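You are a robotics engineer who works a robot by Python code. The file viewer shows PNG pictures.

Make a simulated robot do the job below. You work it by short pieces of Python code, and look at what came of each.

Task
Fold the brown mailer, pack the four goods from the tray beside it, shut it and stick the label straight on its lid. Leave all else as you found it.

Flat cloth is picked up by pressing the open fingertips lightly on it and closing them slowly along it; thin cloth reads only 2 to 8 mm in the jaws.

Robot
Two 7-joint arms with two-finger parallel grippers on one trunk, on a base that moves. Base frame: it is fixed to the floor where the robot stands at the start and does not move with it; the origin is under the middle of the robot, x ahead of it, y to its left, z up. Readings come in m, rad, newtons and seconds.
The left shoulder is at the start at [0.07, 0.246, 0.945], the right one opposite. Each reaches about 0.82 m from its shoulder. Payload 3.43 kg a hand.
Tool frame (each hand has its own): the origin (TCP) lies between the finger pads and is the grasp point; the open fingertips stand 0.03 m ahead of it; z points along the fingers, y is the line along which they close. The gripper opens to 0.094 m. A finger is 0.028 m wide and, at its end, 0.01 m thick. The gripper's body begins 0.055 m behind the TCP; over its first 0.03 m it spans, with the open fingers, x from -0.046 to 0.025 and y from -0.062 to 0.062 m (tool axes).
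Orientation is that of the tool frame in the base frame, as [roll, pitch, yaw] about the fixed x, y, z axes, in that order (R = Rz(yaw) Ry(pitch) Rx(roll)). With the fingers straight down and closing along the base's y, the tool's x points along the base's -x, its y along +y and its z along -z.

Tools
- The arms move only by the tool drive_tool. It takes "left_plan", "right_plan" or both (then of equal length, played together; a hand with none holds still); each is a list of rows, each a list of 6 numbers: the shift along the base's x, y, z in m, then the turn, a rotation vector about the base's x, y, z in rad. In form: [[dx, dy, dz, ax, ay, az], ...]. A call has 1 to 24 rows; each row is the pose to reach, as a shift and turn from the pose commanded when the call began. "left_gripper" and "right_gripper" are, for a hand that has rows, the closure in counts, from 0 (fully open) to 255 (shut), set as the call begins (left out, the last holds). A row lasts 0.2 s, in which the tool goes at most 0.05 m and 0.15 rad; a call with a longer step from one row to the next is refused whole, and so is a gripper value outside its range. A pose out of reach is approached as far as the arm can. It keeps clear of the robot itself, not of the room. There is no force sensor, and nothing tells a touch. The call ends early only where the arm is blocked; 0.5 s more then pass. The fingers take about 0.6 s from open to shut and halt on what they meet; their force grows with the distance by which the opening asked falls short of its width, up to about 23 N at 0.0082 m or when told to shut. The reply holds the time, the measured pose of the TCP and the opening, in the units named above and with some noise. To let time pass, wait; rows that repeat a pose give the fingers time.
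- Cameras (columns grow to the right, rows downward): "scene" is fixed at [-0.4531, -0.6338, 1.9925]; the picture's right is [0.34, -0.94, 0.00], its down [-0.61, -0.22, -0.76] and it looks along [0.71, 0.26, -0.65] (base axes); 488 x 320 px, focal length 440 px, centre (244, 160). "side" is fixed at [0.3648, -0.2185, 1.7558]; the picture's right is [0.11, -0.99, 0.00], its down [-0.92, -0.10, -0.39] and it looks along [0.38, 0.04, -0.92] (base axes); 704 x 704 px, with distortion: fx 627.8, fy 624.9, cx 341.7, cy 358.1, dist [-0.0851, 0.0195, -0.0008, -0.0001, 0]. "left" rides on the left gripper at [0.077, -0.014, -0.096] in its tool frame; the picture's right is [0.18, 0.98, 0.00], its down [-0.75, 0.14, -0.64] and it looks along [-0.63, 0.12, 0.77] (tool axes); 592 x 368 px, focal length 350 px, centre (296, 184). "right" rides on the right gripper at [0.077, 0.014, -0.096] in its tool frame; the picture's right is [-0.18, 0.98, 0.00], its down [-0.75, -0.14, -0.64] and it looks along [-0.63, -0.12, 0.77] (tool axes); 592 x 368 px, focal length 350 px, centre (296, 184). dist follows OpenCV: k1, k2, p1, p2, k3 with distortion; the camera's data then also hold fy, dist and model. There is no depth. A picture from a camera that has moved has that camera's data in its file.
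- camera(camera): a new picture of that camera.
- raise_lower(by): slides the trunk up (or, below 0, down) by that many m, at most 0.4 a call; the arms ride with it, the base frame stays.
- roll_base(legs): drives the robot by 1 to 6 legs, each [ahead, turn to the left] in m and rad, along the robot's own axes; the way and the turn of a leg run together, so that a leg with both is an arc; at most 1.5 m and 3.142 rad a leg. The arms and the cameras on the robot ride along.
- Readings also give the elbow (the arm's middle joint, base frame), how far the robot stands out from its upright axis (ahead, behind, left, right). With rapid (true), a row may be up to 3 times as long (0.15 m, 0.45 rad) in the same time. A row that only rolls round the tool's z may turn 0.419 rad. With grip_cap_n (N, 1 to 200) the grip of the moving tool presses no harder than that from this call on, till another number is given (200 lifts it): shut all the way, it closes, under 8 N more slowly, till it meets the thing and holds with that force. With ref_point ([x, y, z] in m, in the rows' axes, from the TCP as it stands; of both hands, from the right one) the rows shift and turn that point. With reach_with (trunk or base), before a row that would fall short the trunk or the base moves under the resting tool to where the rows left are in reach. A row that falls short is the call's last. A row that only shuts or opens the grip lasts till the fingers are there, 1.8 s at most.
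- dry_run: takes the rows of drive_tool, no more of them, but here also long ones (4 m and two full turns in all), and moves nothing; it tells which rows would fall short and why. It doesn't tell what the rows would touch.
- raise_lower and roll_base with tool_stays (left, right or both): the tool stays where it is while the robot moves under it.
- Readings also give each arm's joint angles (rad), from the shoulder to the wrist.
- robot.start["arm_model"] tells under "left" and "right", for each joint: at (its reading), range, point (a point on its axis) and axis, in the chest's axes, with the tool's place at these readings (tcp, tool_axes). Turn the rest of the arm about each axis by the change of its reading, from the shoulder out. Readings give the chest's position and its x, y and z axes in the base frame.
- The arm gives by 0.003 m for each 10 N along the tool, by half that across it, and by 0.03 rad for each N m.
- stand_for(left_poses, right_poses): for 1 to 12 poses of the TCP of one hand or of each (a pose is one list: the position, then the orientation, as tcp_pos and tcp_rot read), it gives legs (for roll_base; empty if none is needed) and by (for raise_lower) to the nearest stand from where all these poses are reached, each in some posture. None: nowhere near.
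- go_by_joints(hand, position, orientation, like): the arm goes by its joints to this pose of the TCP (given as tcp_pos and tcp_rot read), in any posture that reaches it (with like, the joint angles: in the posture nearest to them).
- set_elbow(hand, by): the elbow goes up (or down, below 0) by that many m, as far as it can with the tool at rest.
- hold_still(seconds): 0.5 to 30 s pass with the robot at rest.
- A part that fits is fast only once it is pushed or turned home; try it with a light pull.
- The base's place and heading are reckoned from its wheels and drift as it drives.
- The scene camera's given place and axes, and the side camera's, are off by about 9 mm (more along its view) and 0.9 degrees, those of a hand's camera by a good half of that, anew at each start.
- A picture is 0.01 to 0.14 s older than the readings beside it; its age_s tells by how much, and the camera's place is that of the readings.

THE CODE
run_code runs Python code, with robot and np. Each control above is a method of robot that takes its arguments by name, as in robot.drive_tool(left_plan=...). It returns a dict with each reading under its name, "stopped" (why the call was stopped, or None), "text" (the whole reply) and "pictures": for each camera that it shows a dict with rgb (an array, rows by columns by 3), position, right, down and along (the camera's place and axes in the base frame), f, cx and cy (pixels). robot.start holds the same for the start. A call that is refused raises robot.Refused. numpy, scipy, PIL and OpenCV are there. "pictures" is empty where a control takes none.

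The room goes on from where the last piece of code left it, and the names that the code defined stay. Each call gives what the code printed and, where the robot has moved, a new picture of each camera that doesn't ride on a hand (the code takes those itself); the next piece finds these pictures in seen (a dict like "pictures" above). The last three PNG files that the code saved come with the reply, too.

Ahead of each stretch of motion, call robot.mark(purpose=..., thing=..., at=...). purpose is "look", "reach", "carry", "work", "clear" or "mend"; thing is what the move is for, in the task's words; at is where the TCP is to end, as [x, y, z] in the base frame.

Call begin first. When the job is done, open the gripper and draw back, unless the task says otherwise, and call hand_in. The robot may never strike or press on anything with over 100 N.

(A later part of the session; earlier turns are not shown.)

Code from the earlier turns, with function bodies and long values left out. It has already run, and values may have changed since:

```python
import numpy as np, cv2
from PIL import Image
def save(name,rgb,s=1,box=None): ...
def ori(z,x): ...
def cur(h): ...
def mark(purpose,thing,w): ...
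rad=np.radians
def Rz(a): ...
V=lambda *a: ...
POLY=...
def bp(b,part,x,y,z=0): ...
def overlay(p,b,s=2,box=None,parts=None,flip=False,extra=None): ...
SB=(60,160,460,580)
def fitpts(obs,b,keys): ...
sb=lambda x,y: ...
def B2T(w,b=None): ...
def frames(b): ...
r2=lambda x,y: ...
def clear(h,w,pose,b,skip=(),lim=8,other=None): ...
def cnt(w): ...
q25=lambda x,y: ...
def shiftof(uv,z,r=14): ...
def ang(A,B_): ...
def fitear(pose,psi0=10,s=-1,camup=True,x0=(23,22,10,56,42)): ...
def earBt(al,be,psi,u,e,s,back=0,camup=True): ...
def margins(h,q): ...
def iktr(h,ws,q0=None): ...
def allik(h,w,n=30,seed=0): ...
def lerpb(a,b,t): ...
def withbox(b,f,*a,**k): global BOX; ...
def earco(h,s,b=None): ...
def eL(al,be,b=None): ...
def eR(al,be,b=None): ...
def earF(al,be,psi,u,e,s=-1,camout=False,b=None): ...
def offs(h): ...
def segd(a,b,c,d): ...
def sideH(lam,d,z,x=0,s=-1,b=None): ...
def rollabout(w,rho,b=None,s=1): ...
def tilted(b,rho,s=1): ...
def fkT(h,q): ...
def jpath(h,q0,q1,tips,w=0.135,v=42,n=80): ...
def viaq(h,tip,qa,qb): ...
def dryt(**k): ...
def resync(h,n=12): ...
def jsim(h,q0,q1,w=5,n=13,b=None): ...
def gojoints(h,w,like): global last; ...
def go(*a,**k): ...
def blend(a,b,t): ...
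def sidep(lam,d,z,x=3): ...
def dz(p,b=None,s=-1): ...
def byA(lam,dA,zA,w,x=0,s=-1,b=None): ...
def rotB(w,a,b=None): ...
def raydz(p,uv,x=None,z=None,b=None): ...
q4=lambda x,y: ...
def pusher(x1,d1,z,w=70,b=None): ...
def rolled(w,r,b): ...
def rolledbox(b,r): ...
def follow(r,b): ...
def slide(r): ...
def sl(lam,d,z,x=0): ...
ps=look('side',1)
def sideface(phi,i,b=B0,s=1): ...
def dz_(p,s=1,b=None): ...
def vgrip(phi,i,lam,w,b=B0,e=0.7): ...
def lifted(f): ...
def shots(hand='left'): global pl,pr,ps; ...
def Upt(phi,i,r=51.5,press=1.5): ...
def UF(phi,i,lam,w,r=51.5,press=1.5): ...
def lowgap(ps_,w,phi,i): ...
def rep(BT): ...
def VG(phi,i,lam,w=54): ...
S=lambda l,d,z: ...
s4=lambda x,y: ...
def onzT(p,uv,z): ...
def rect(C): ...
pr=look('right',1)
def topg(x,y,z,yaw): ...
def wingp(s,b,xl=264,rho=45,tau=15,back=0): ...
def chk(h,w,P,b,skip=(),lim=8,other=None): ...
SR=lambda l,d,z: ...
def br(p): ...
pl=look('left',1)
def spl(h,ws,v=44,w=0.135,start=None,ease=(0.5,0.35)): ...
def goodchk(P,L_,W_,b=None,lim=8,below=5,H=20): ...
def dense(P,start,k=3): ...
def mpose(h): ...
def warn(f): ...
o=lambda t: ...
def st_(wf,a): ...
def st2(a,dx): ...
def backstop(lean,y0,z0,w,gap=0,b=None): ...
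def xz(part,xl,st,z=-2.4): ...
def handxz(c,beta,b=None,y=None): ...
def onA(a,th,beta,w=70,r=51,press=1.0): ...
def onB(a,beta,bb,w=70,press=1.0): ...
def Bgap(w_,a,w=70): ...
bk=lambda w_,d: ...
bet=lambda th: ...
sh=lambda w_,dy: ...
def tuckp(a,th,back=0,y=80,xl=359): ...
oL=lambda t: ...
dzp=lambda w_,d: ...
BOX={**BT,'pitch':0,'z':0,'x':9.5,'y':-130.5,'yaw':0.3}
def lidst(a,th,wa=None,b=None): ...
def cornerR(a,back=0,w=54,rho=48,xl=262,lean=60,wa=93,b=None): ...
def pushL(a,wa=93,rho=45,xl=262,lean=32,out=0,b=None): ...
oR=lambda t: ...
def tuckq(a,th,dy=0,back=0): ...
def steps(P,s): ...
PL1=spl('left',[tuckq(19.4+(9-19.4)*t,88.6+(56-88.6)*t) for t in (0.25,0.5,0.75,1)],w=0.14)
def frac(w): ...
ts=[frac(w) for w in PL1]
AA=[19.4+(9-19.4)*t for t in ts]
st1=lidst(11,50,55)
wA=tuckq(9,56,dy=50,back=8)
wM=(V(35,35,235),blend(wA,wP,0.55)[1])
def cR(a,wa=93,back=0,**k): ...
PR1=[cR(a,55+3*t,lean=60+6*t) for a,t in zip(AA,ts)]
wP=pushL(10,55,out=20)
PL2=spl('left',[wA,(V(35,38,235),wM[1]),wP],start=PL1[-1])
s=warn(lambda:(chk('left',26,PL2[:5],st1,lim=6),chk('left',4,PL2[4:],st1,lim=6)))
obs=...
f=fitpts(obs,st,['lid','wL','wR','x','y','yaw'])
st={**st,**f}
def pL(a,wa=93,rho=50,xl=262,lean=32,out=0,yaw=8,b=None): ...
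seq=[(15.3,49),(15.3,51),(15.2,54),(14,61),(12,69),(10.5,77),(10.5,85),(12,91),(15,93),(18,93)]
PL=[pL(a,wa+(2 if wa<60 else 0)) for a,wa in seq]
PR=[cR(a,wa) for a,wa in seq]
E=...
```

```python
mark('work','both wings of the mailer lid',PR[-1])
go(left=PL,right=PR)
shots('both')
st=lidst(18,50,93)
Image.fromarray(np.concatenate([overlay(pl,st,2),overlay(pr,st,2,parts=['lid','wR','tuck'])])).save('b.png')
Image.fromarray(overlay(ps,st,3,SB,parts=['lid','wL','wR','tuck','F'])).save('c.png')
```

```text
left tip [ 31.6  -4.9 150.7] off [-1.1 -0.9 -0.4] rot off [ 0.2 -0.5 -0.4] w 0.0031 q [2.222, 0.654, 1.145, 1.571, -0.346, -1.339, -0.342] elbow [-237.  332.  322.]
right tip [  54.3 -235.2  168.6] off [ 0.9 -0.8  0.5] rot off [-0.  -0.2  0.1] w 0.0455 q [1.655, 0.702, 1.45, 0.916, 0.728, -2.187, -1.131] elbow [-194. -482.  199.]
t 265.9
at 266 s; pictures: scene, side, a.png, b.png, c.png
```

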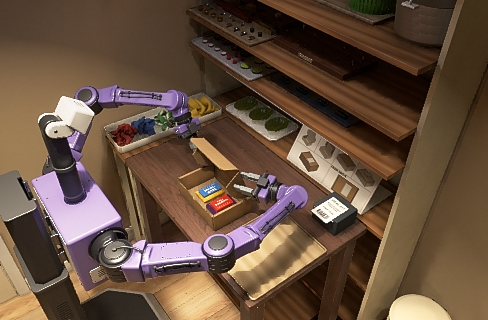

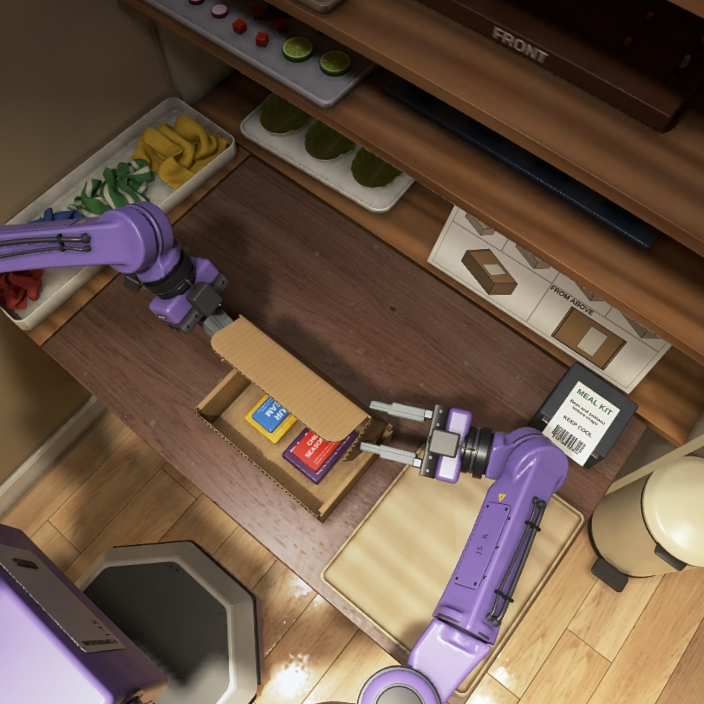

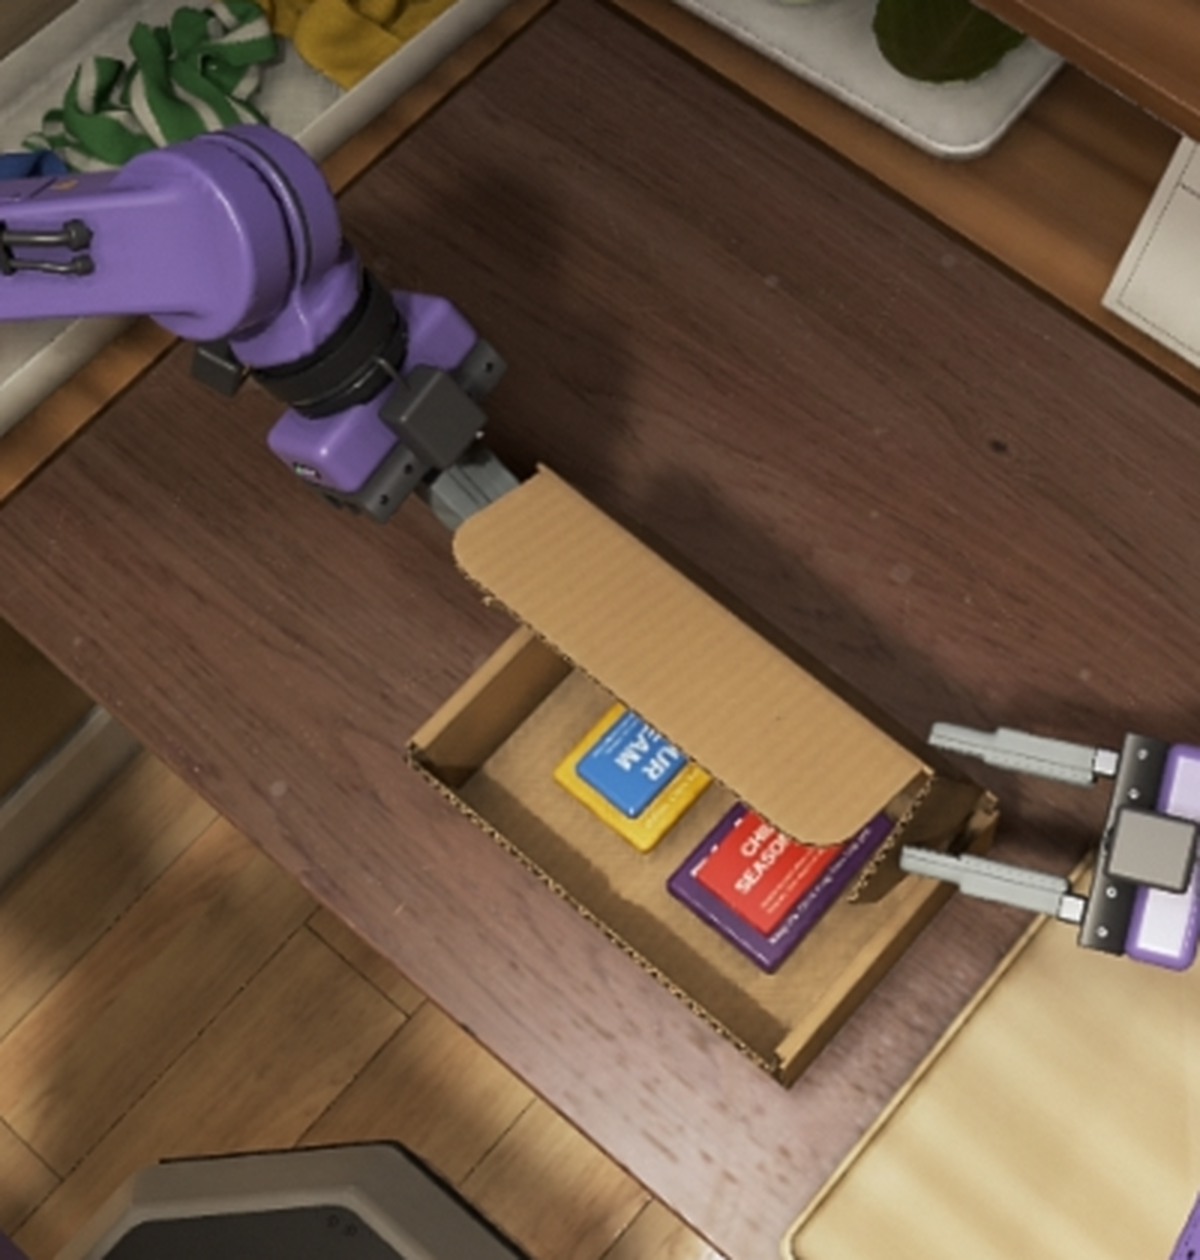

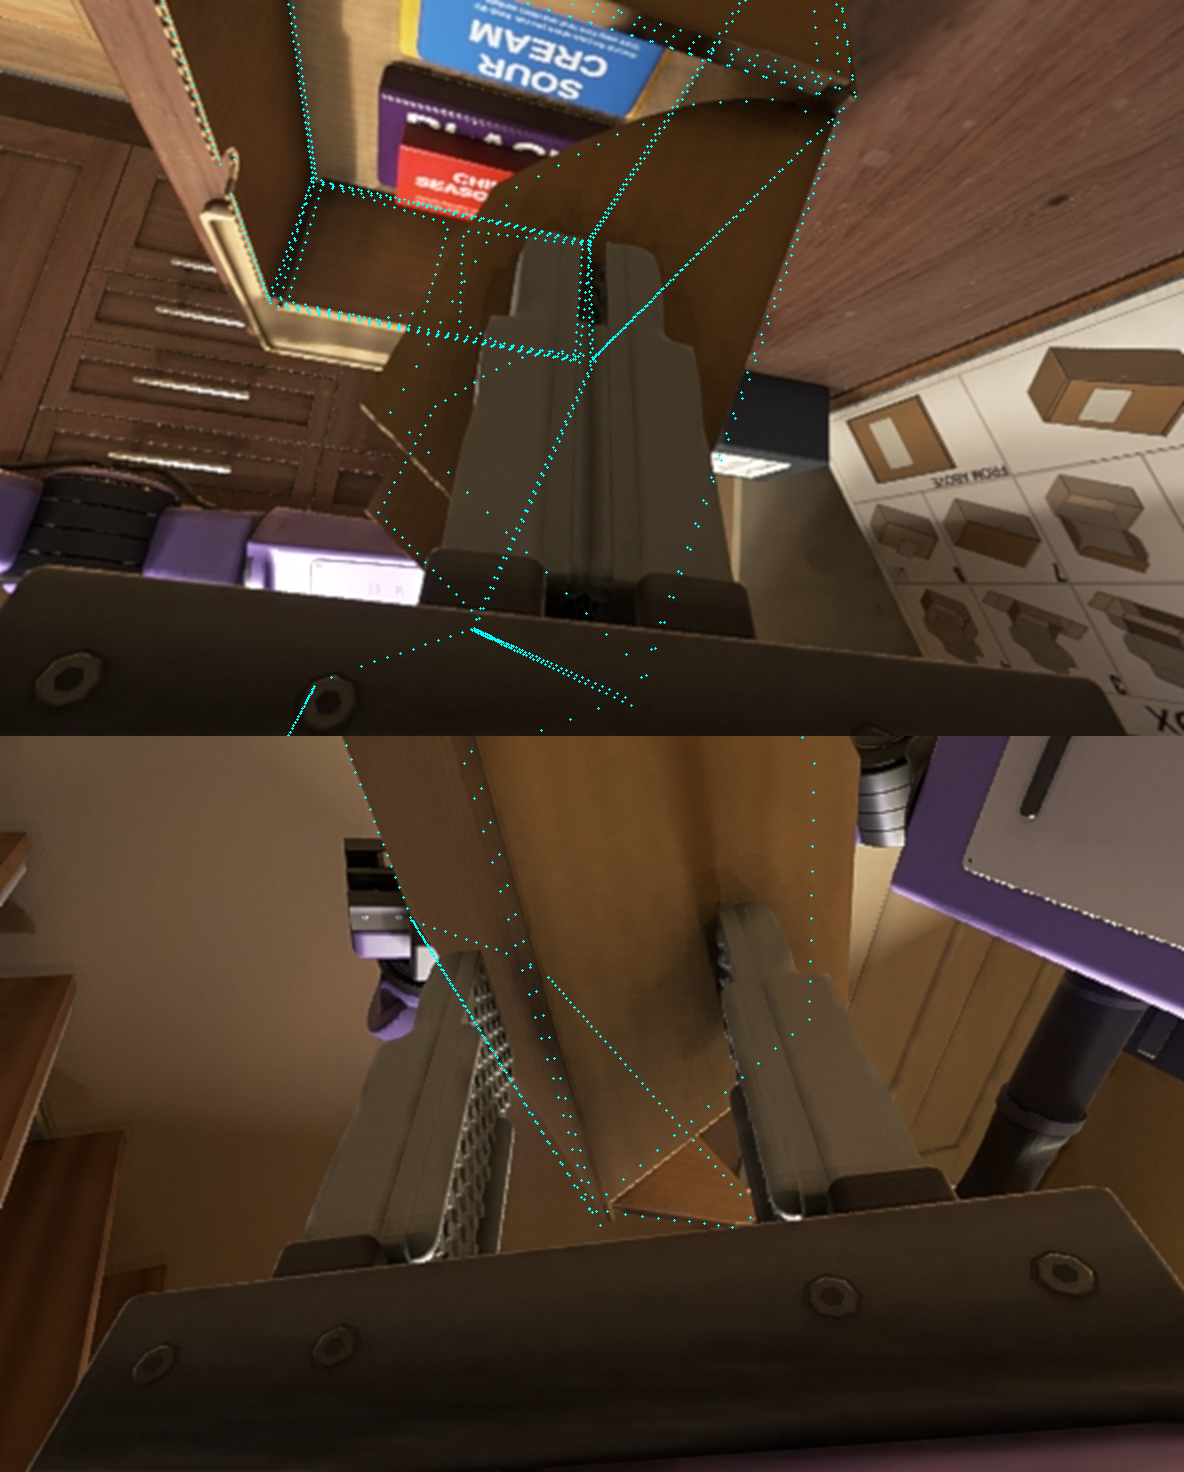

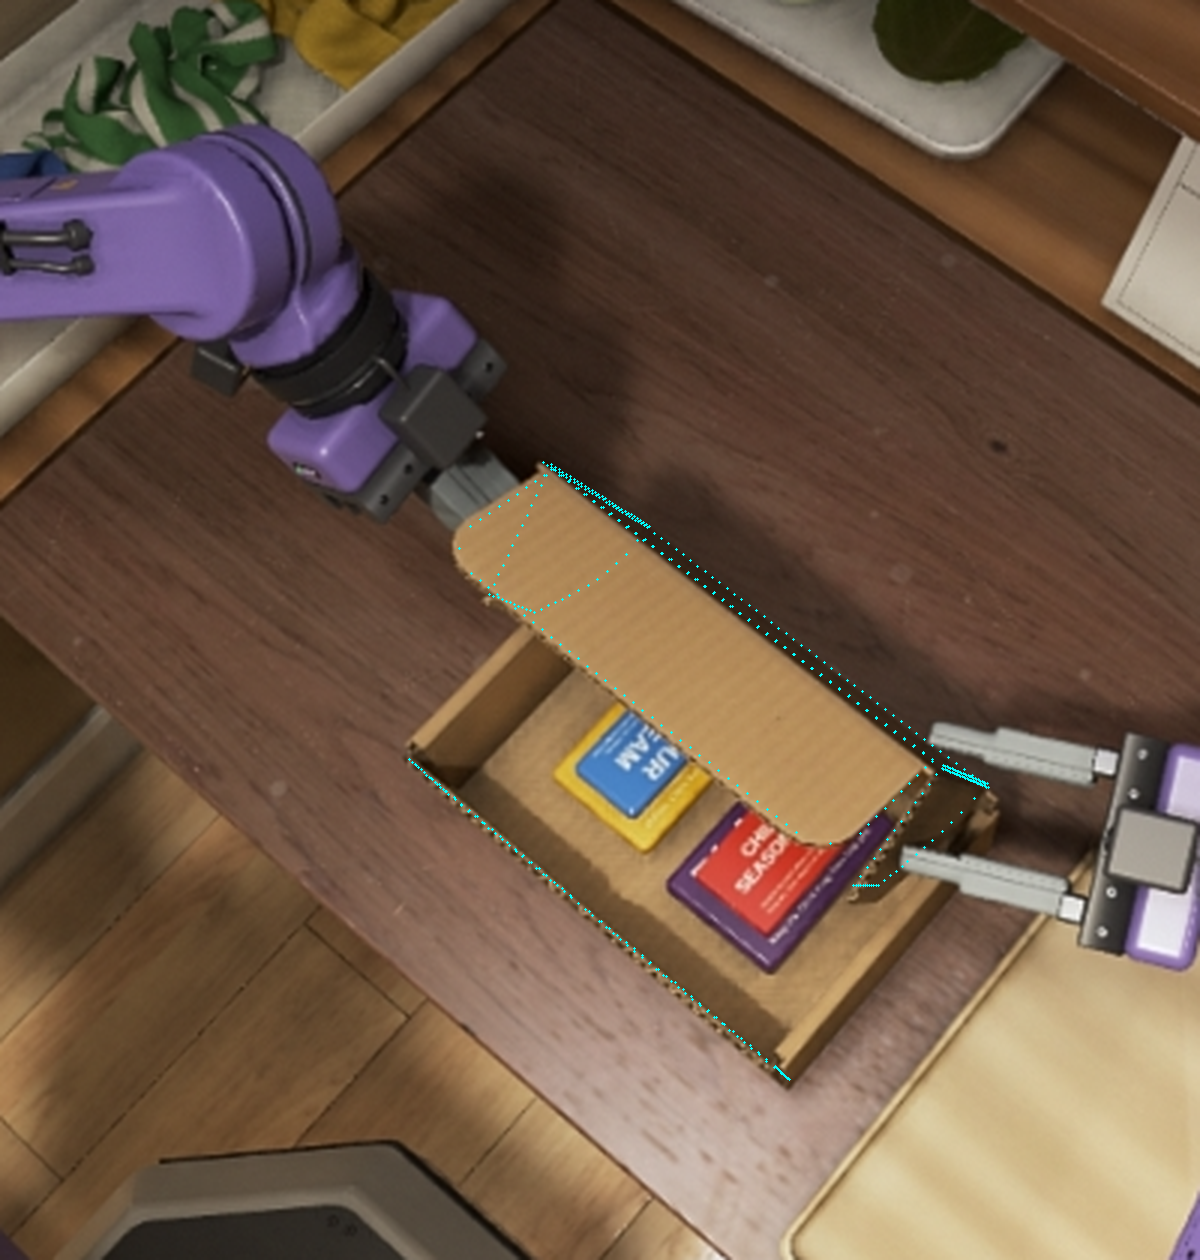

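```python
obs=[(ps,sb(487,601),'wL',(288,183)),(ps,sb(540,466),'lid',(319,115.5)),(ps,sb(930,771),'lid',(319,-115.5)),(ps,sb(851,897),'wR',(288,-183)),
 (pr,r2(609,1216-736),'lid',(319,-115.5)),(pr,r2(858,760-736),'wR',(228,-183)),(pl,r2(363,405),'wL',(288,183)),(pl,r2(368,513),'wR',(288,-183))]
st=lidst(19,50,90)
f=fitpts(obs,st,['lid','wL','wR']);print(f,'a',f['lid']-90+st['B'])
st={**st,**f}
for h,p,k in(('left',mpose('left'),'wL'),('right',mpose('right'),'wR')):
    M=np.linalg.inv(frames(st)[k]);c=p[0]+p[1]@(V(-13,-9.5,-1) if h=='left' else V(0,24.2,0));print(h,(M@np.r_[c,1])[:3])
M=np.linalg.inv(frames(st)['lid']);p=mpose('right');print((M@np.r_[p[0]+p[1]@V(0,-24.2,0),1])[:3])
```

```text
res [ 0.7  0.5 -0.8  1.4  2.   1.8  4.9  2.2  3.2  1.1 -2.  -0.8  8.4 -3.   3.  -2.4]
{'lid': 26.07, 'wL': 94.33, 'wR': 85.41} a 19.520000000000003
left [263.22 164.11  -2.58]
right [ 263.17 -153.6     2.07]
[262.17 -95.52  -7.13]
at 266 s; pictures: none, as the robot has not moved
```

```python
seq=[(20,95),(24,95),(30,95),(36,95),(42,94.5),(47,94),(51,93),(53,93)]
PL=[pL(a,wa) for a,wa in seq];PR=[cR(a,wa) for a,wa in seq]
s=''
for (a,wa),l,r in zip(seq,PL,PR):
    c=clear('left',4,l,lidst(a,50,wa),skip=('wL',),lim=6)+clear('right',45.5,r,lidst(a,50,wa),skip=('wR','lid'),lim=6);print(a,c);s+=''.join(c)
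for h,P in(('left',PL),('right',PR)):
    E,Q,EL,WR=iktr(h,P);print(h,(E*1000).round(1),Q[-1].round(2))
if not s:
    mark('work','lid of the mailer',PR[-1])
    go(left=PL,right=PR)
    shots('both')
    st=lidst(53,50,93)
    Image.fromarray(overlay(ps,st,3,SB,parts=['lid','wL','wR','tuck','F'])).save('c.png')
```

```text
20 []
24 []
30 []
36 []
42 []
47 []
51 []
53 []
left [0.  0.1 0.  0.  0.  0.2 0.1 0. ] [ 2.2   0.75  1.08  1.79 -0.5  -1.16 -0.34]
right [0.2 0.  0.  0.  0.  0.  0.  0.1] [ 1.66  1.    1.48  1.41  0.24 -1.71 -1.89]
left tip [-1.4 -5.9 91.2] off [-1.4 -1.9  0.4] rot off [ 0.2 -0.5 -0.5] w 0.0031 q [2.185, 0.752, 1.098, 1.798, -0.518, -1.152, -0.335] elbow [-246.  355.  307.]
right tip [  12.1 -234.8  122.4] off [ 1.9 -0.4 -0.2] rot off [-0.2  0.1 -0.2] w 0.0463 q [1.613, 1.004, 1.541, 1.414, 0.206, -1.71, -1.868] elbow [-253. -543.  191.]
t 268.1
at 268 s; pictures: scene, side, a.png, b.png, c.png
```

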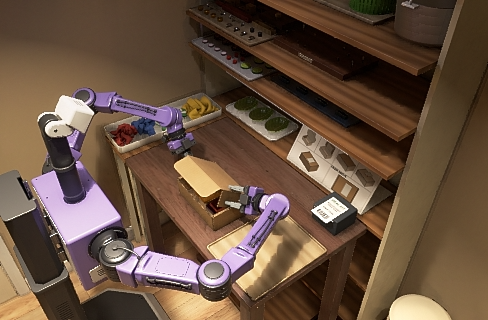

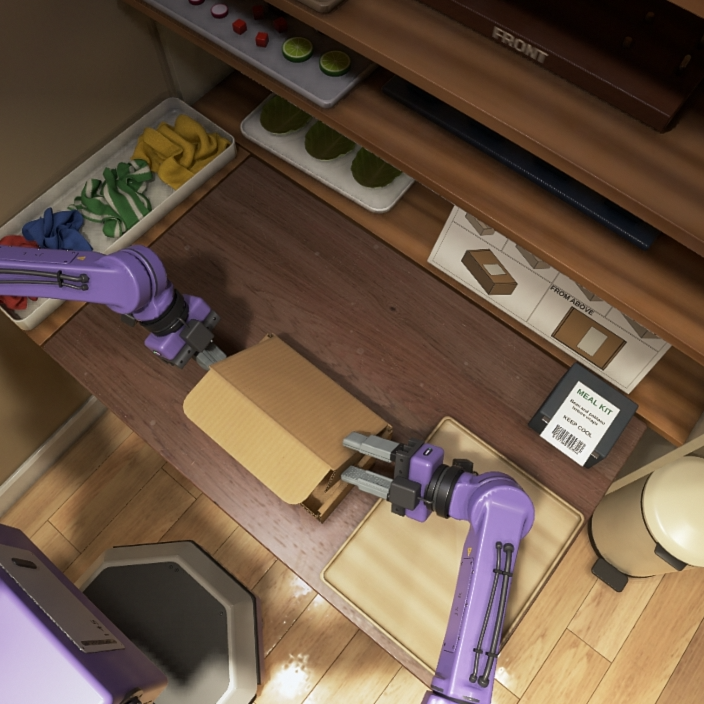

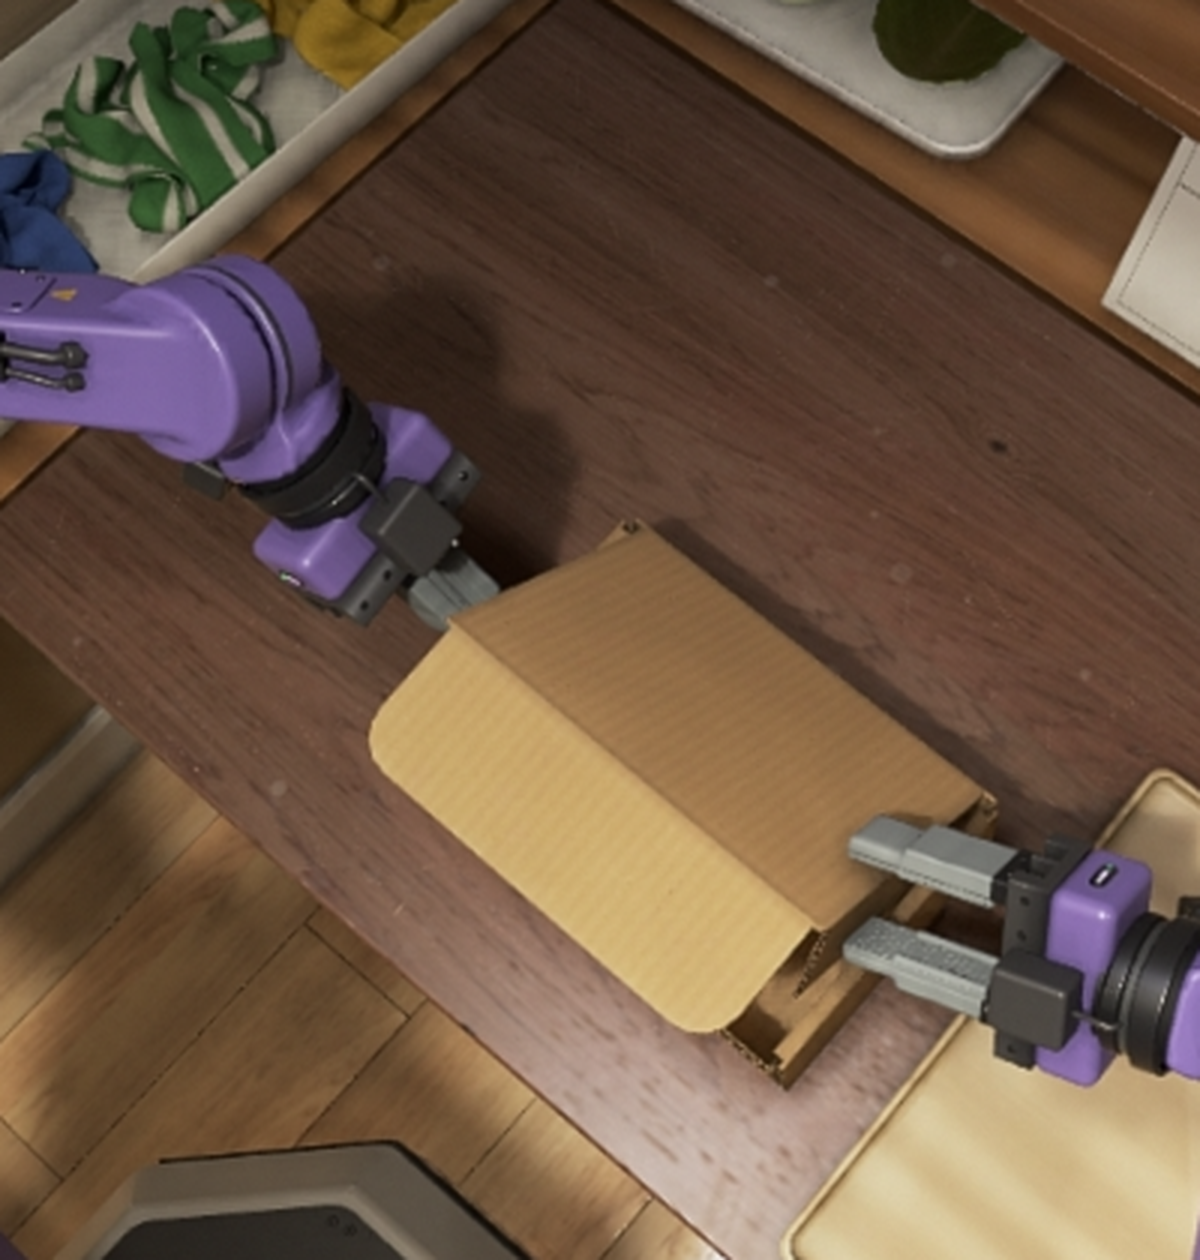

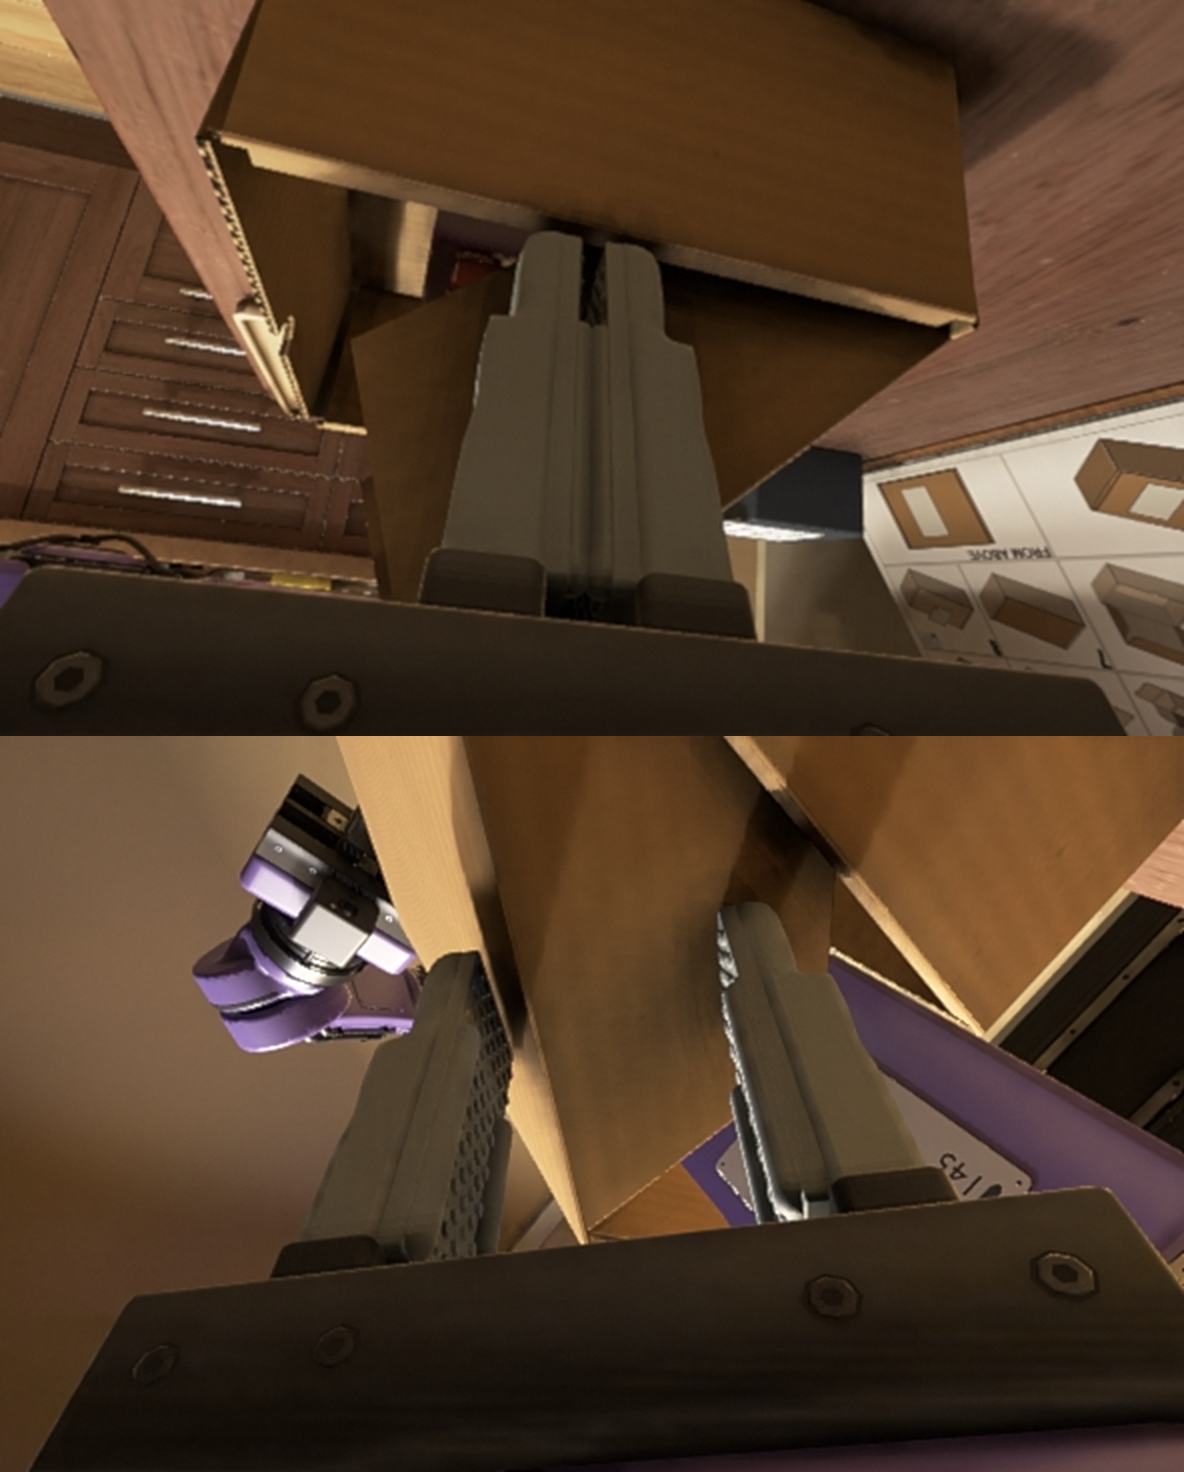

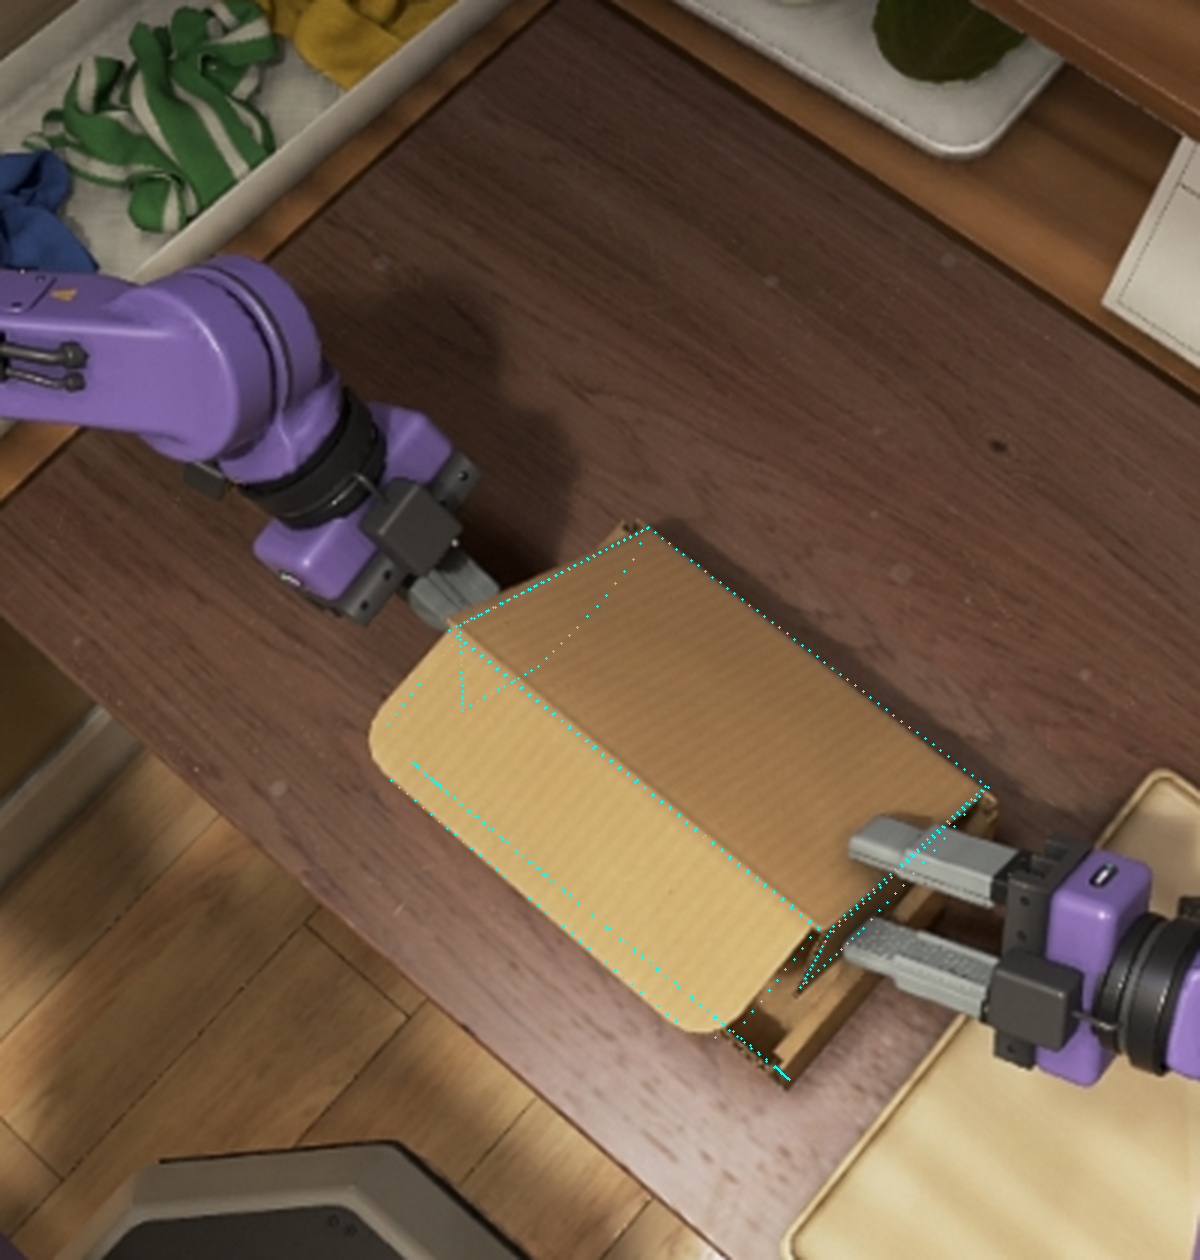

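```python
st=lidst(53,48,93)
Image.fromarray(np.concatenate([overlay(pl,st,2),overlay(pr,st,2)])).save('b.png')
save('c.png',pl['rgb'],6,(80,40,220,230))
print(POLY['oL'],POLY['iL'],POLY['eFL'] if 'eFL' in POLY else None)
print('hinge',xz('lid',159.5,st,0),'front top in/out',xz('F',-160,st,0),xz('F',-160,st,-2.4),'lid end',xz('lid',319,st,0),'tuck tip',xz('tuck',391,st,0))
```

```text
[(-83, 125.5), (-83.5, 204.5), (82.5, 204.5), (82, 125.5)] [(-79, 210.5), (-76, 287), (76, 287), (79, 210.5)] [(-85, 122.5), (-85.5, 197), (-89, 200.3), (-142, 200.3), (-154, 177), (-157.5, 122.5)]
hinge [89.23 75.83] front top in/out [-87.15  77.11] [-89.54  76.9 ] lid end [-38.15 171.82] tuck tip [-107.88  157.86]
at 268 s; pictures: b.png, c.png
```

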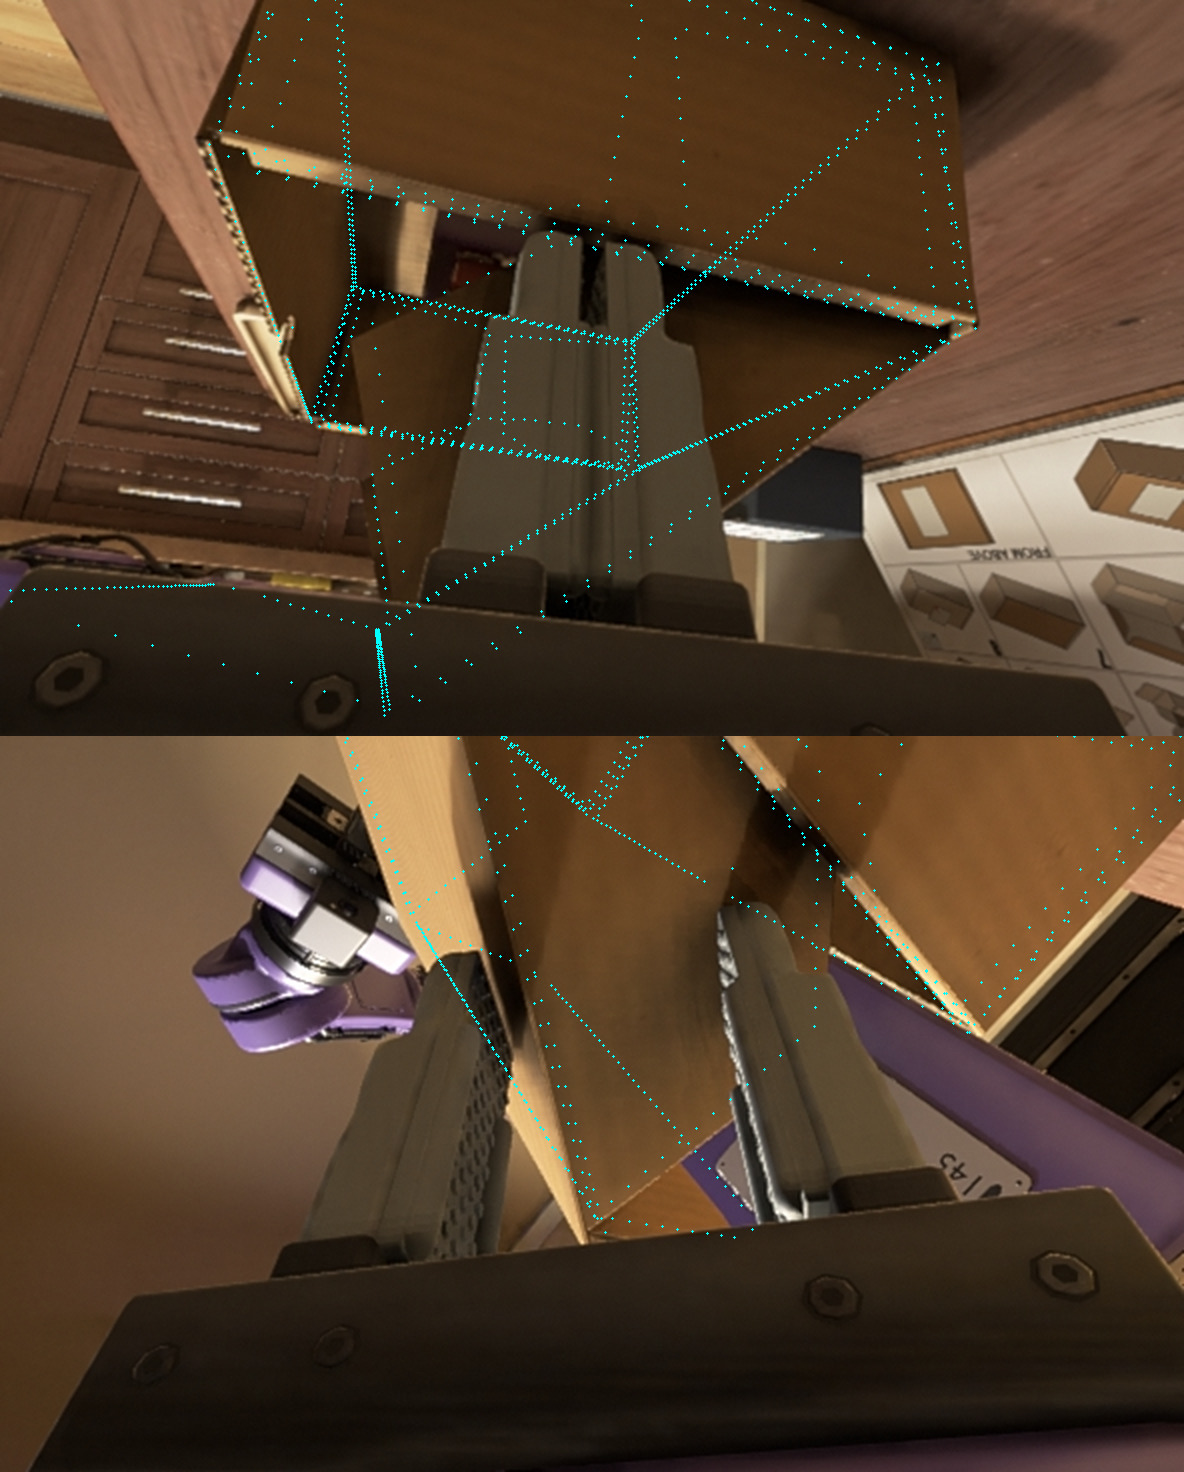

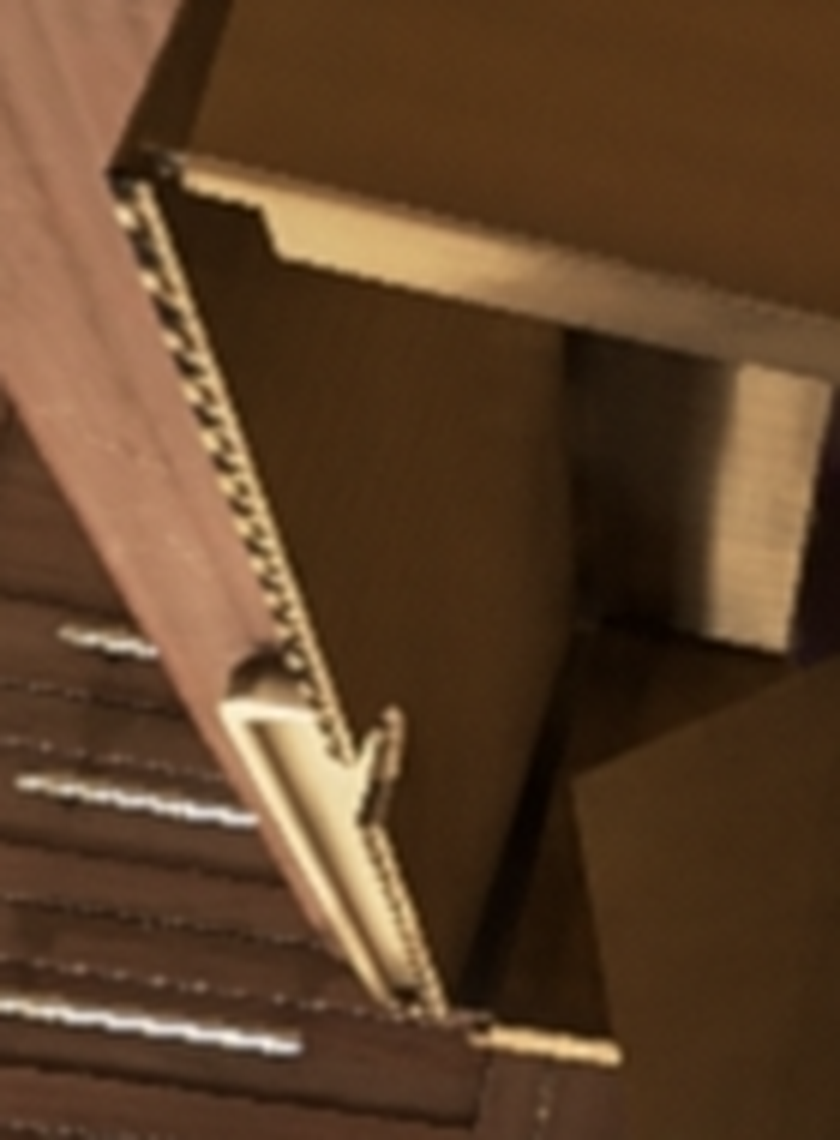

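```python
from scipy.optimize import brentq
YP=12
def handxz(c,beta,b=None,y=None):
    return B2T((V(c[0],YP if y is None else y,c[1]),ori((-np.cos(rad(beta)),0,-np.sin(rad(beta))),(0,1,0))),b or BOX)
def bet(a,th,gap,w=70,r=51): return brentq(lambda b:Bgap(onA(a,th,b,w=w,r=r),a,w)[0]-gap,60,140,xtol=0.05)
for th,g in((48,8),(60,5),(70,2),(80,1),(90,0.5),(102,0)):
    b=bet(53,th,g);w_=onA(53,th,b);print(th,round(b,1),w_[0].round(1),Bgap(w_,53))
for a in (57,61,65,68,70):
    b=bet(a,102,0);w_=onA(a,102,b);print(a,round(b,1),w_[0].round(1),Bgap(w_,a),clear('left',70,w_,lidst(a,102,88),lim=10))
```

```text
48 93.0 [ -37.1 -117.8  165.2] (np.float64(8.0), np.float64(21.6))
60 96.6 [ -34.2 -117.8  157.2] (np.float64(5.0), np.float64(27.2))
70 97.4 [ -30.1 -117.8  149.9] (np.float64(2.0), np.float64(34.5))
80 98.9 [ -24.8 -117.8  143.8] (np.float64(1.0), np.float64(41.7))
90 99.2 [ -18.3 -117.8  138. ] (np.float64(0.5), np.float64(50.3))
102 97.5 [  -9.  -117.8  131.4] (np.float64(0.0), np.float64(62.5))
57 101.5 [ -12.5 -117.8  123.4] (np.float64(0.0), np.float64(62.5)) ['f+/lid 0', 'f-/tuck 0']
61 105.5 [ -15.5 -117.8  115.1] (np.float64(0.0), np.float64(62.5)) ['f+/lid 0', 'f-/tuck 0']
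65 109.4 [ -17.9 -117.8  106.7] (np.float64(-0.0), np.float64(62.5)) ['f+/lid 0', 'f-/tuck 0']
68 112.5 [ -19.3 -117.8  100.3] (np.float64(0.0), np.float64(62.5)) ['f+/lid 0', 'f-/tuck 0']
70 114.4 [ -20.  -117.8   96. ] (np.float64(-0.0), np.float64(62.5)) ['f+/lid 0', 'f-/tuck 0']
at 268 s; pictures: none, as the robot has not moved
```

```python
st=lidst(53,48,88)
wT=onA(53,40,92)
c=cur('left');w1=bk(c,28)
PL=spl('left',[w1,(V(-14,22,170),blend(c,wT,0.35)[1]),(V(-30,-35,200),blend(c,wT,0.8)[1]),(V(-37,-100,187),wT[1]),wT])
print(len(PL));
for w in PL: print(w[0].round(0),w[1][:,2].round(2))
E,Q,EL,WR=iktr('left',PL);print((E*1000).round(1),Q[-1].round(2),EL[-1].round(0))
chk('left',4,PL[:2],st,lim=6);chk('left',70,PL[1:],st,lim=8,other=('right',46,[cur('right')]))
seqT=[(53,48,93),(53,56,95.5),(53,66,97),(53,76,98.3),(53,86,99),(53,95,98.6),(53,102,97.5)]
PT=[onA(*s_) for s_ in seqT];print(steps(PT,PL[-1]))
E,Q,EL,WR=iktr('left',PL+PT+[onA(a,102,a+44.5) for a in (57,61,65,68)]);print((E*1000).round(1),Q[-1].round(2))
for s_,w in zip(seqT,PT): print(clear('left',70,w,lidst(53,s_[1],88),lim=8,other=('right',46,cur('right'))))
```

```text
8
[ -1.   7. 107.] [ 0.07 -0.52 -0.85]
[ -7.  18. 144.] [ 0.06 -0.44 -0.89]
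[-15.  21. 173.] [ 0.05 -0.34 -0.94]
[-23.  -1. 192.] [ 0.04 -0.22 -0.97]
[-30. -35. 200.] [ 0.04 -0.11 -0.99]
[-35. -72. 195.] [ 0.04 -0.05 -1.  ]
[ -37. -108.  182.] [ 0.03  0.   -1.  ]
[ -38. -118.  172.] [ 0.03  0.   -1.  ]
[0.  0.  0.  0.  0.  0.  0.  0.2] [ 2.4   0.04  1.13  1.31 -0.14 -1.8   0.03] [-232.  162.  389.]
left 0 [ -1.   7. 107.] ['f-/wL 6']
left 6 [ -38. -118.  172.] ['f-/tuck 6']
[(6.5, 0.017), (5.6, 0.044), (8.0, 0.026), (8.2, 0.023), (8.5, 0.012), (8.2, 0.007), (6.7, 0.019)]
[0.  0.  0.  0.  0.  0.  0.  0.2 0.2 0.  0.3 0.2 0.1 0.1 0.2 0.  0.  0.  0. ] [ 2.47  0.06  1.03  1.68 -0.7  -1.27  0.12]
['f+/lid 8', 'f-/tuck 0']
['f+/lid 6', 'f-/tuck 0']
['f+/lid 3', 'f-/tuck 0']
['f+/lid 1', 'f-/tuck 0']
['f+/lid 0', 'f-/tuck 0']
['f+/lid 0', 'f-/tuck 0']
['f+/lid 0', 'f-/tuck 0']
at 268 s; pictures: none, as the robot has not moved
```

```python
mark('reach','tuck flap of the mailer',wT)
go(left=PL[:1],right=[cur('right')],quiet=True)
go(left=PL[1:],right=[cur('right')],lg=cnt(70))
shots('both')
Image.fromarray(np.concatenate([overlay(pl,st,2,parts=['lid','tuck','F']),overlay(pr,st,2,parts=['lid','tuck','F','wR'])])).save('b.png')
```

```text
left tip [ -39.4 -119.6  171.8] off [-1.5 -1.8  0.2] rot off [ 0.4 -0.3 -0.6] w 0.0702 q [2.407, 0.033, 1.127, 1.309, -0.138, -1.803, 0.024] elbow [-236.  160.  388.]
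right tip [  10.5 -235.4  122.1] off [ 0.3 -1.  -0.6] rot off [-0.2  0.2 -0.1] w 0.0459 q [1.616, 1.005, 1.541, 1.415, 0.208, -1.716, -1.862] elbow [-252. -545.  189.]
t 270.9
at 271 s; pictures: scene, side, a.png, b.png
```

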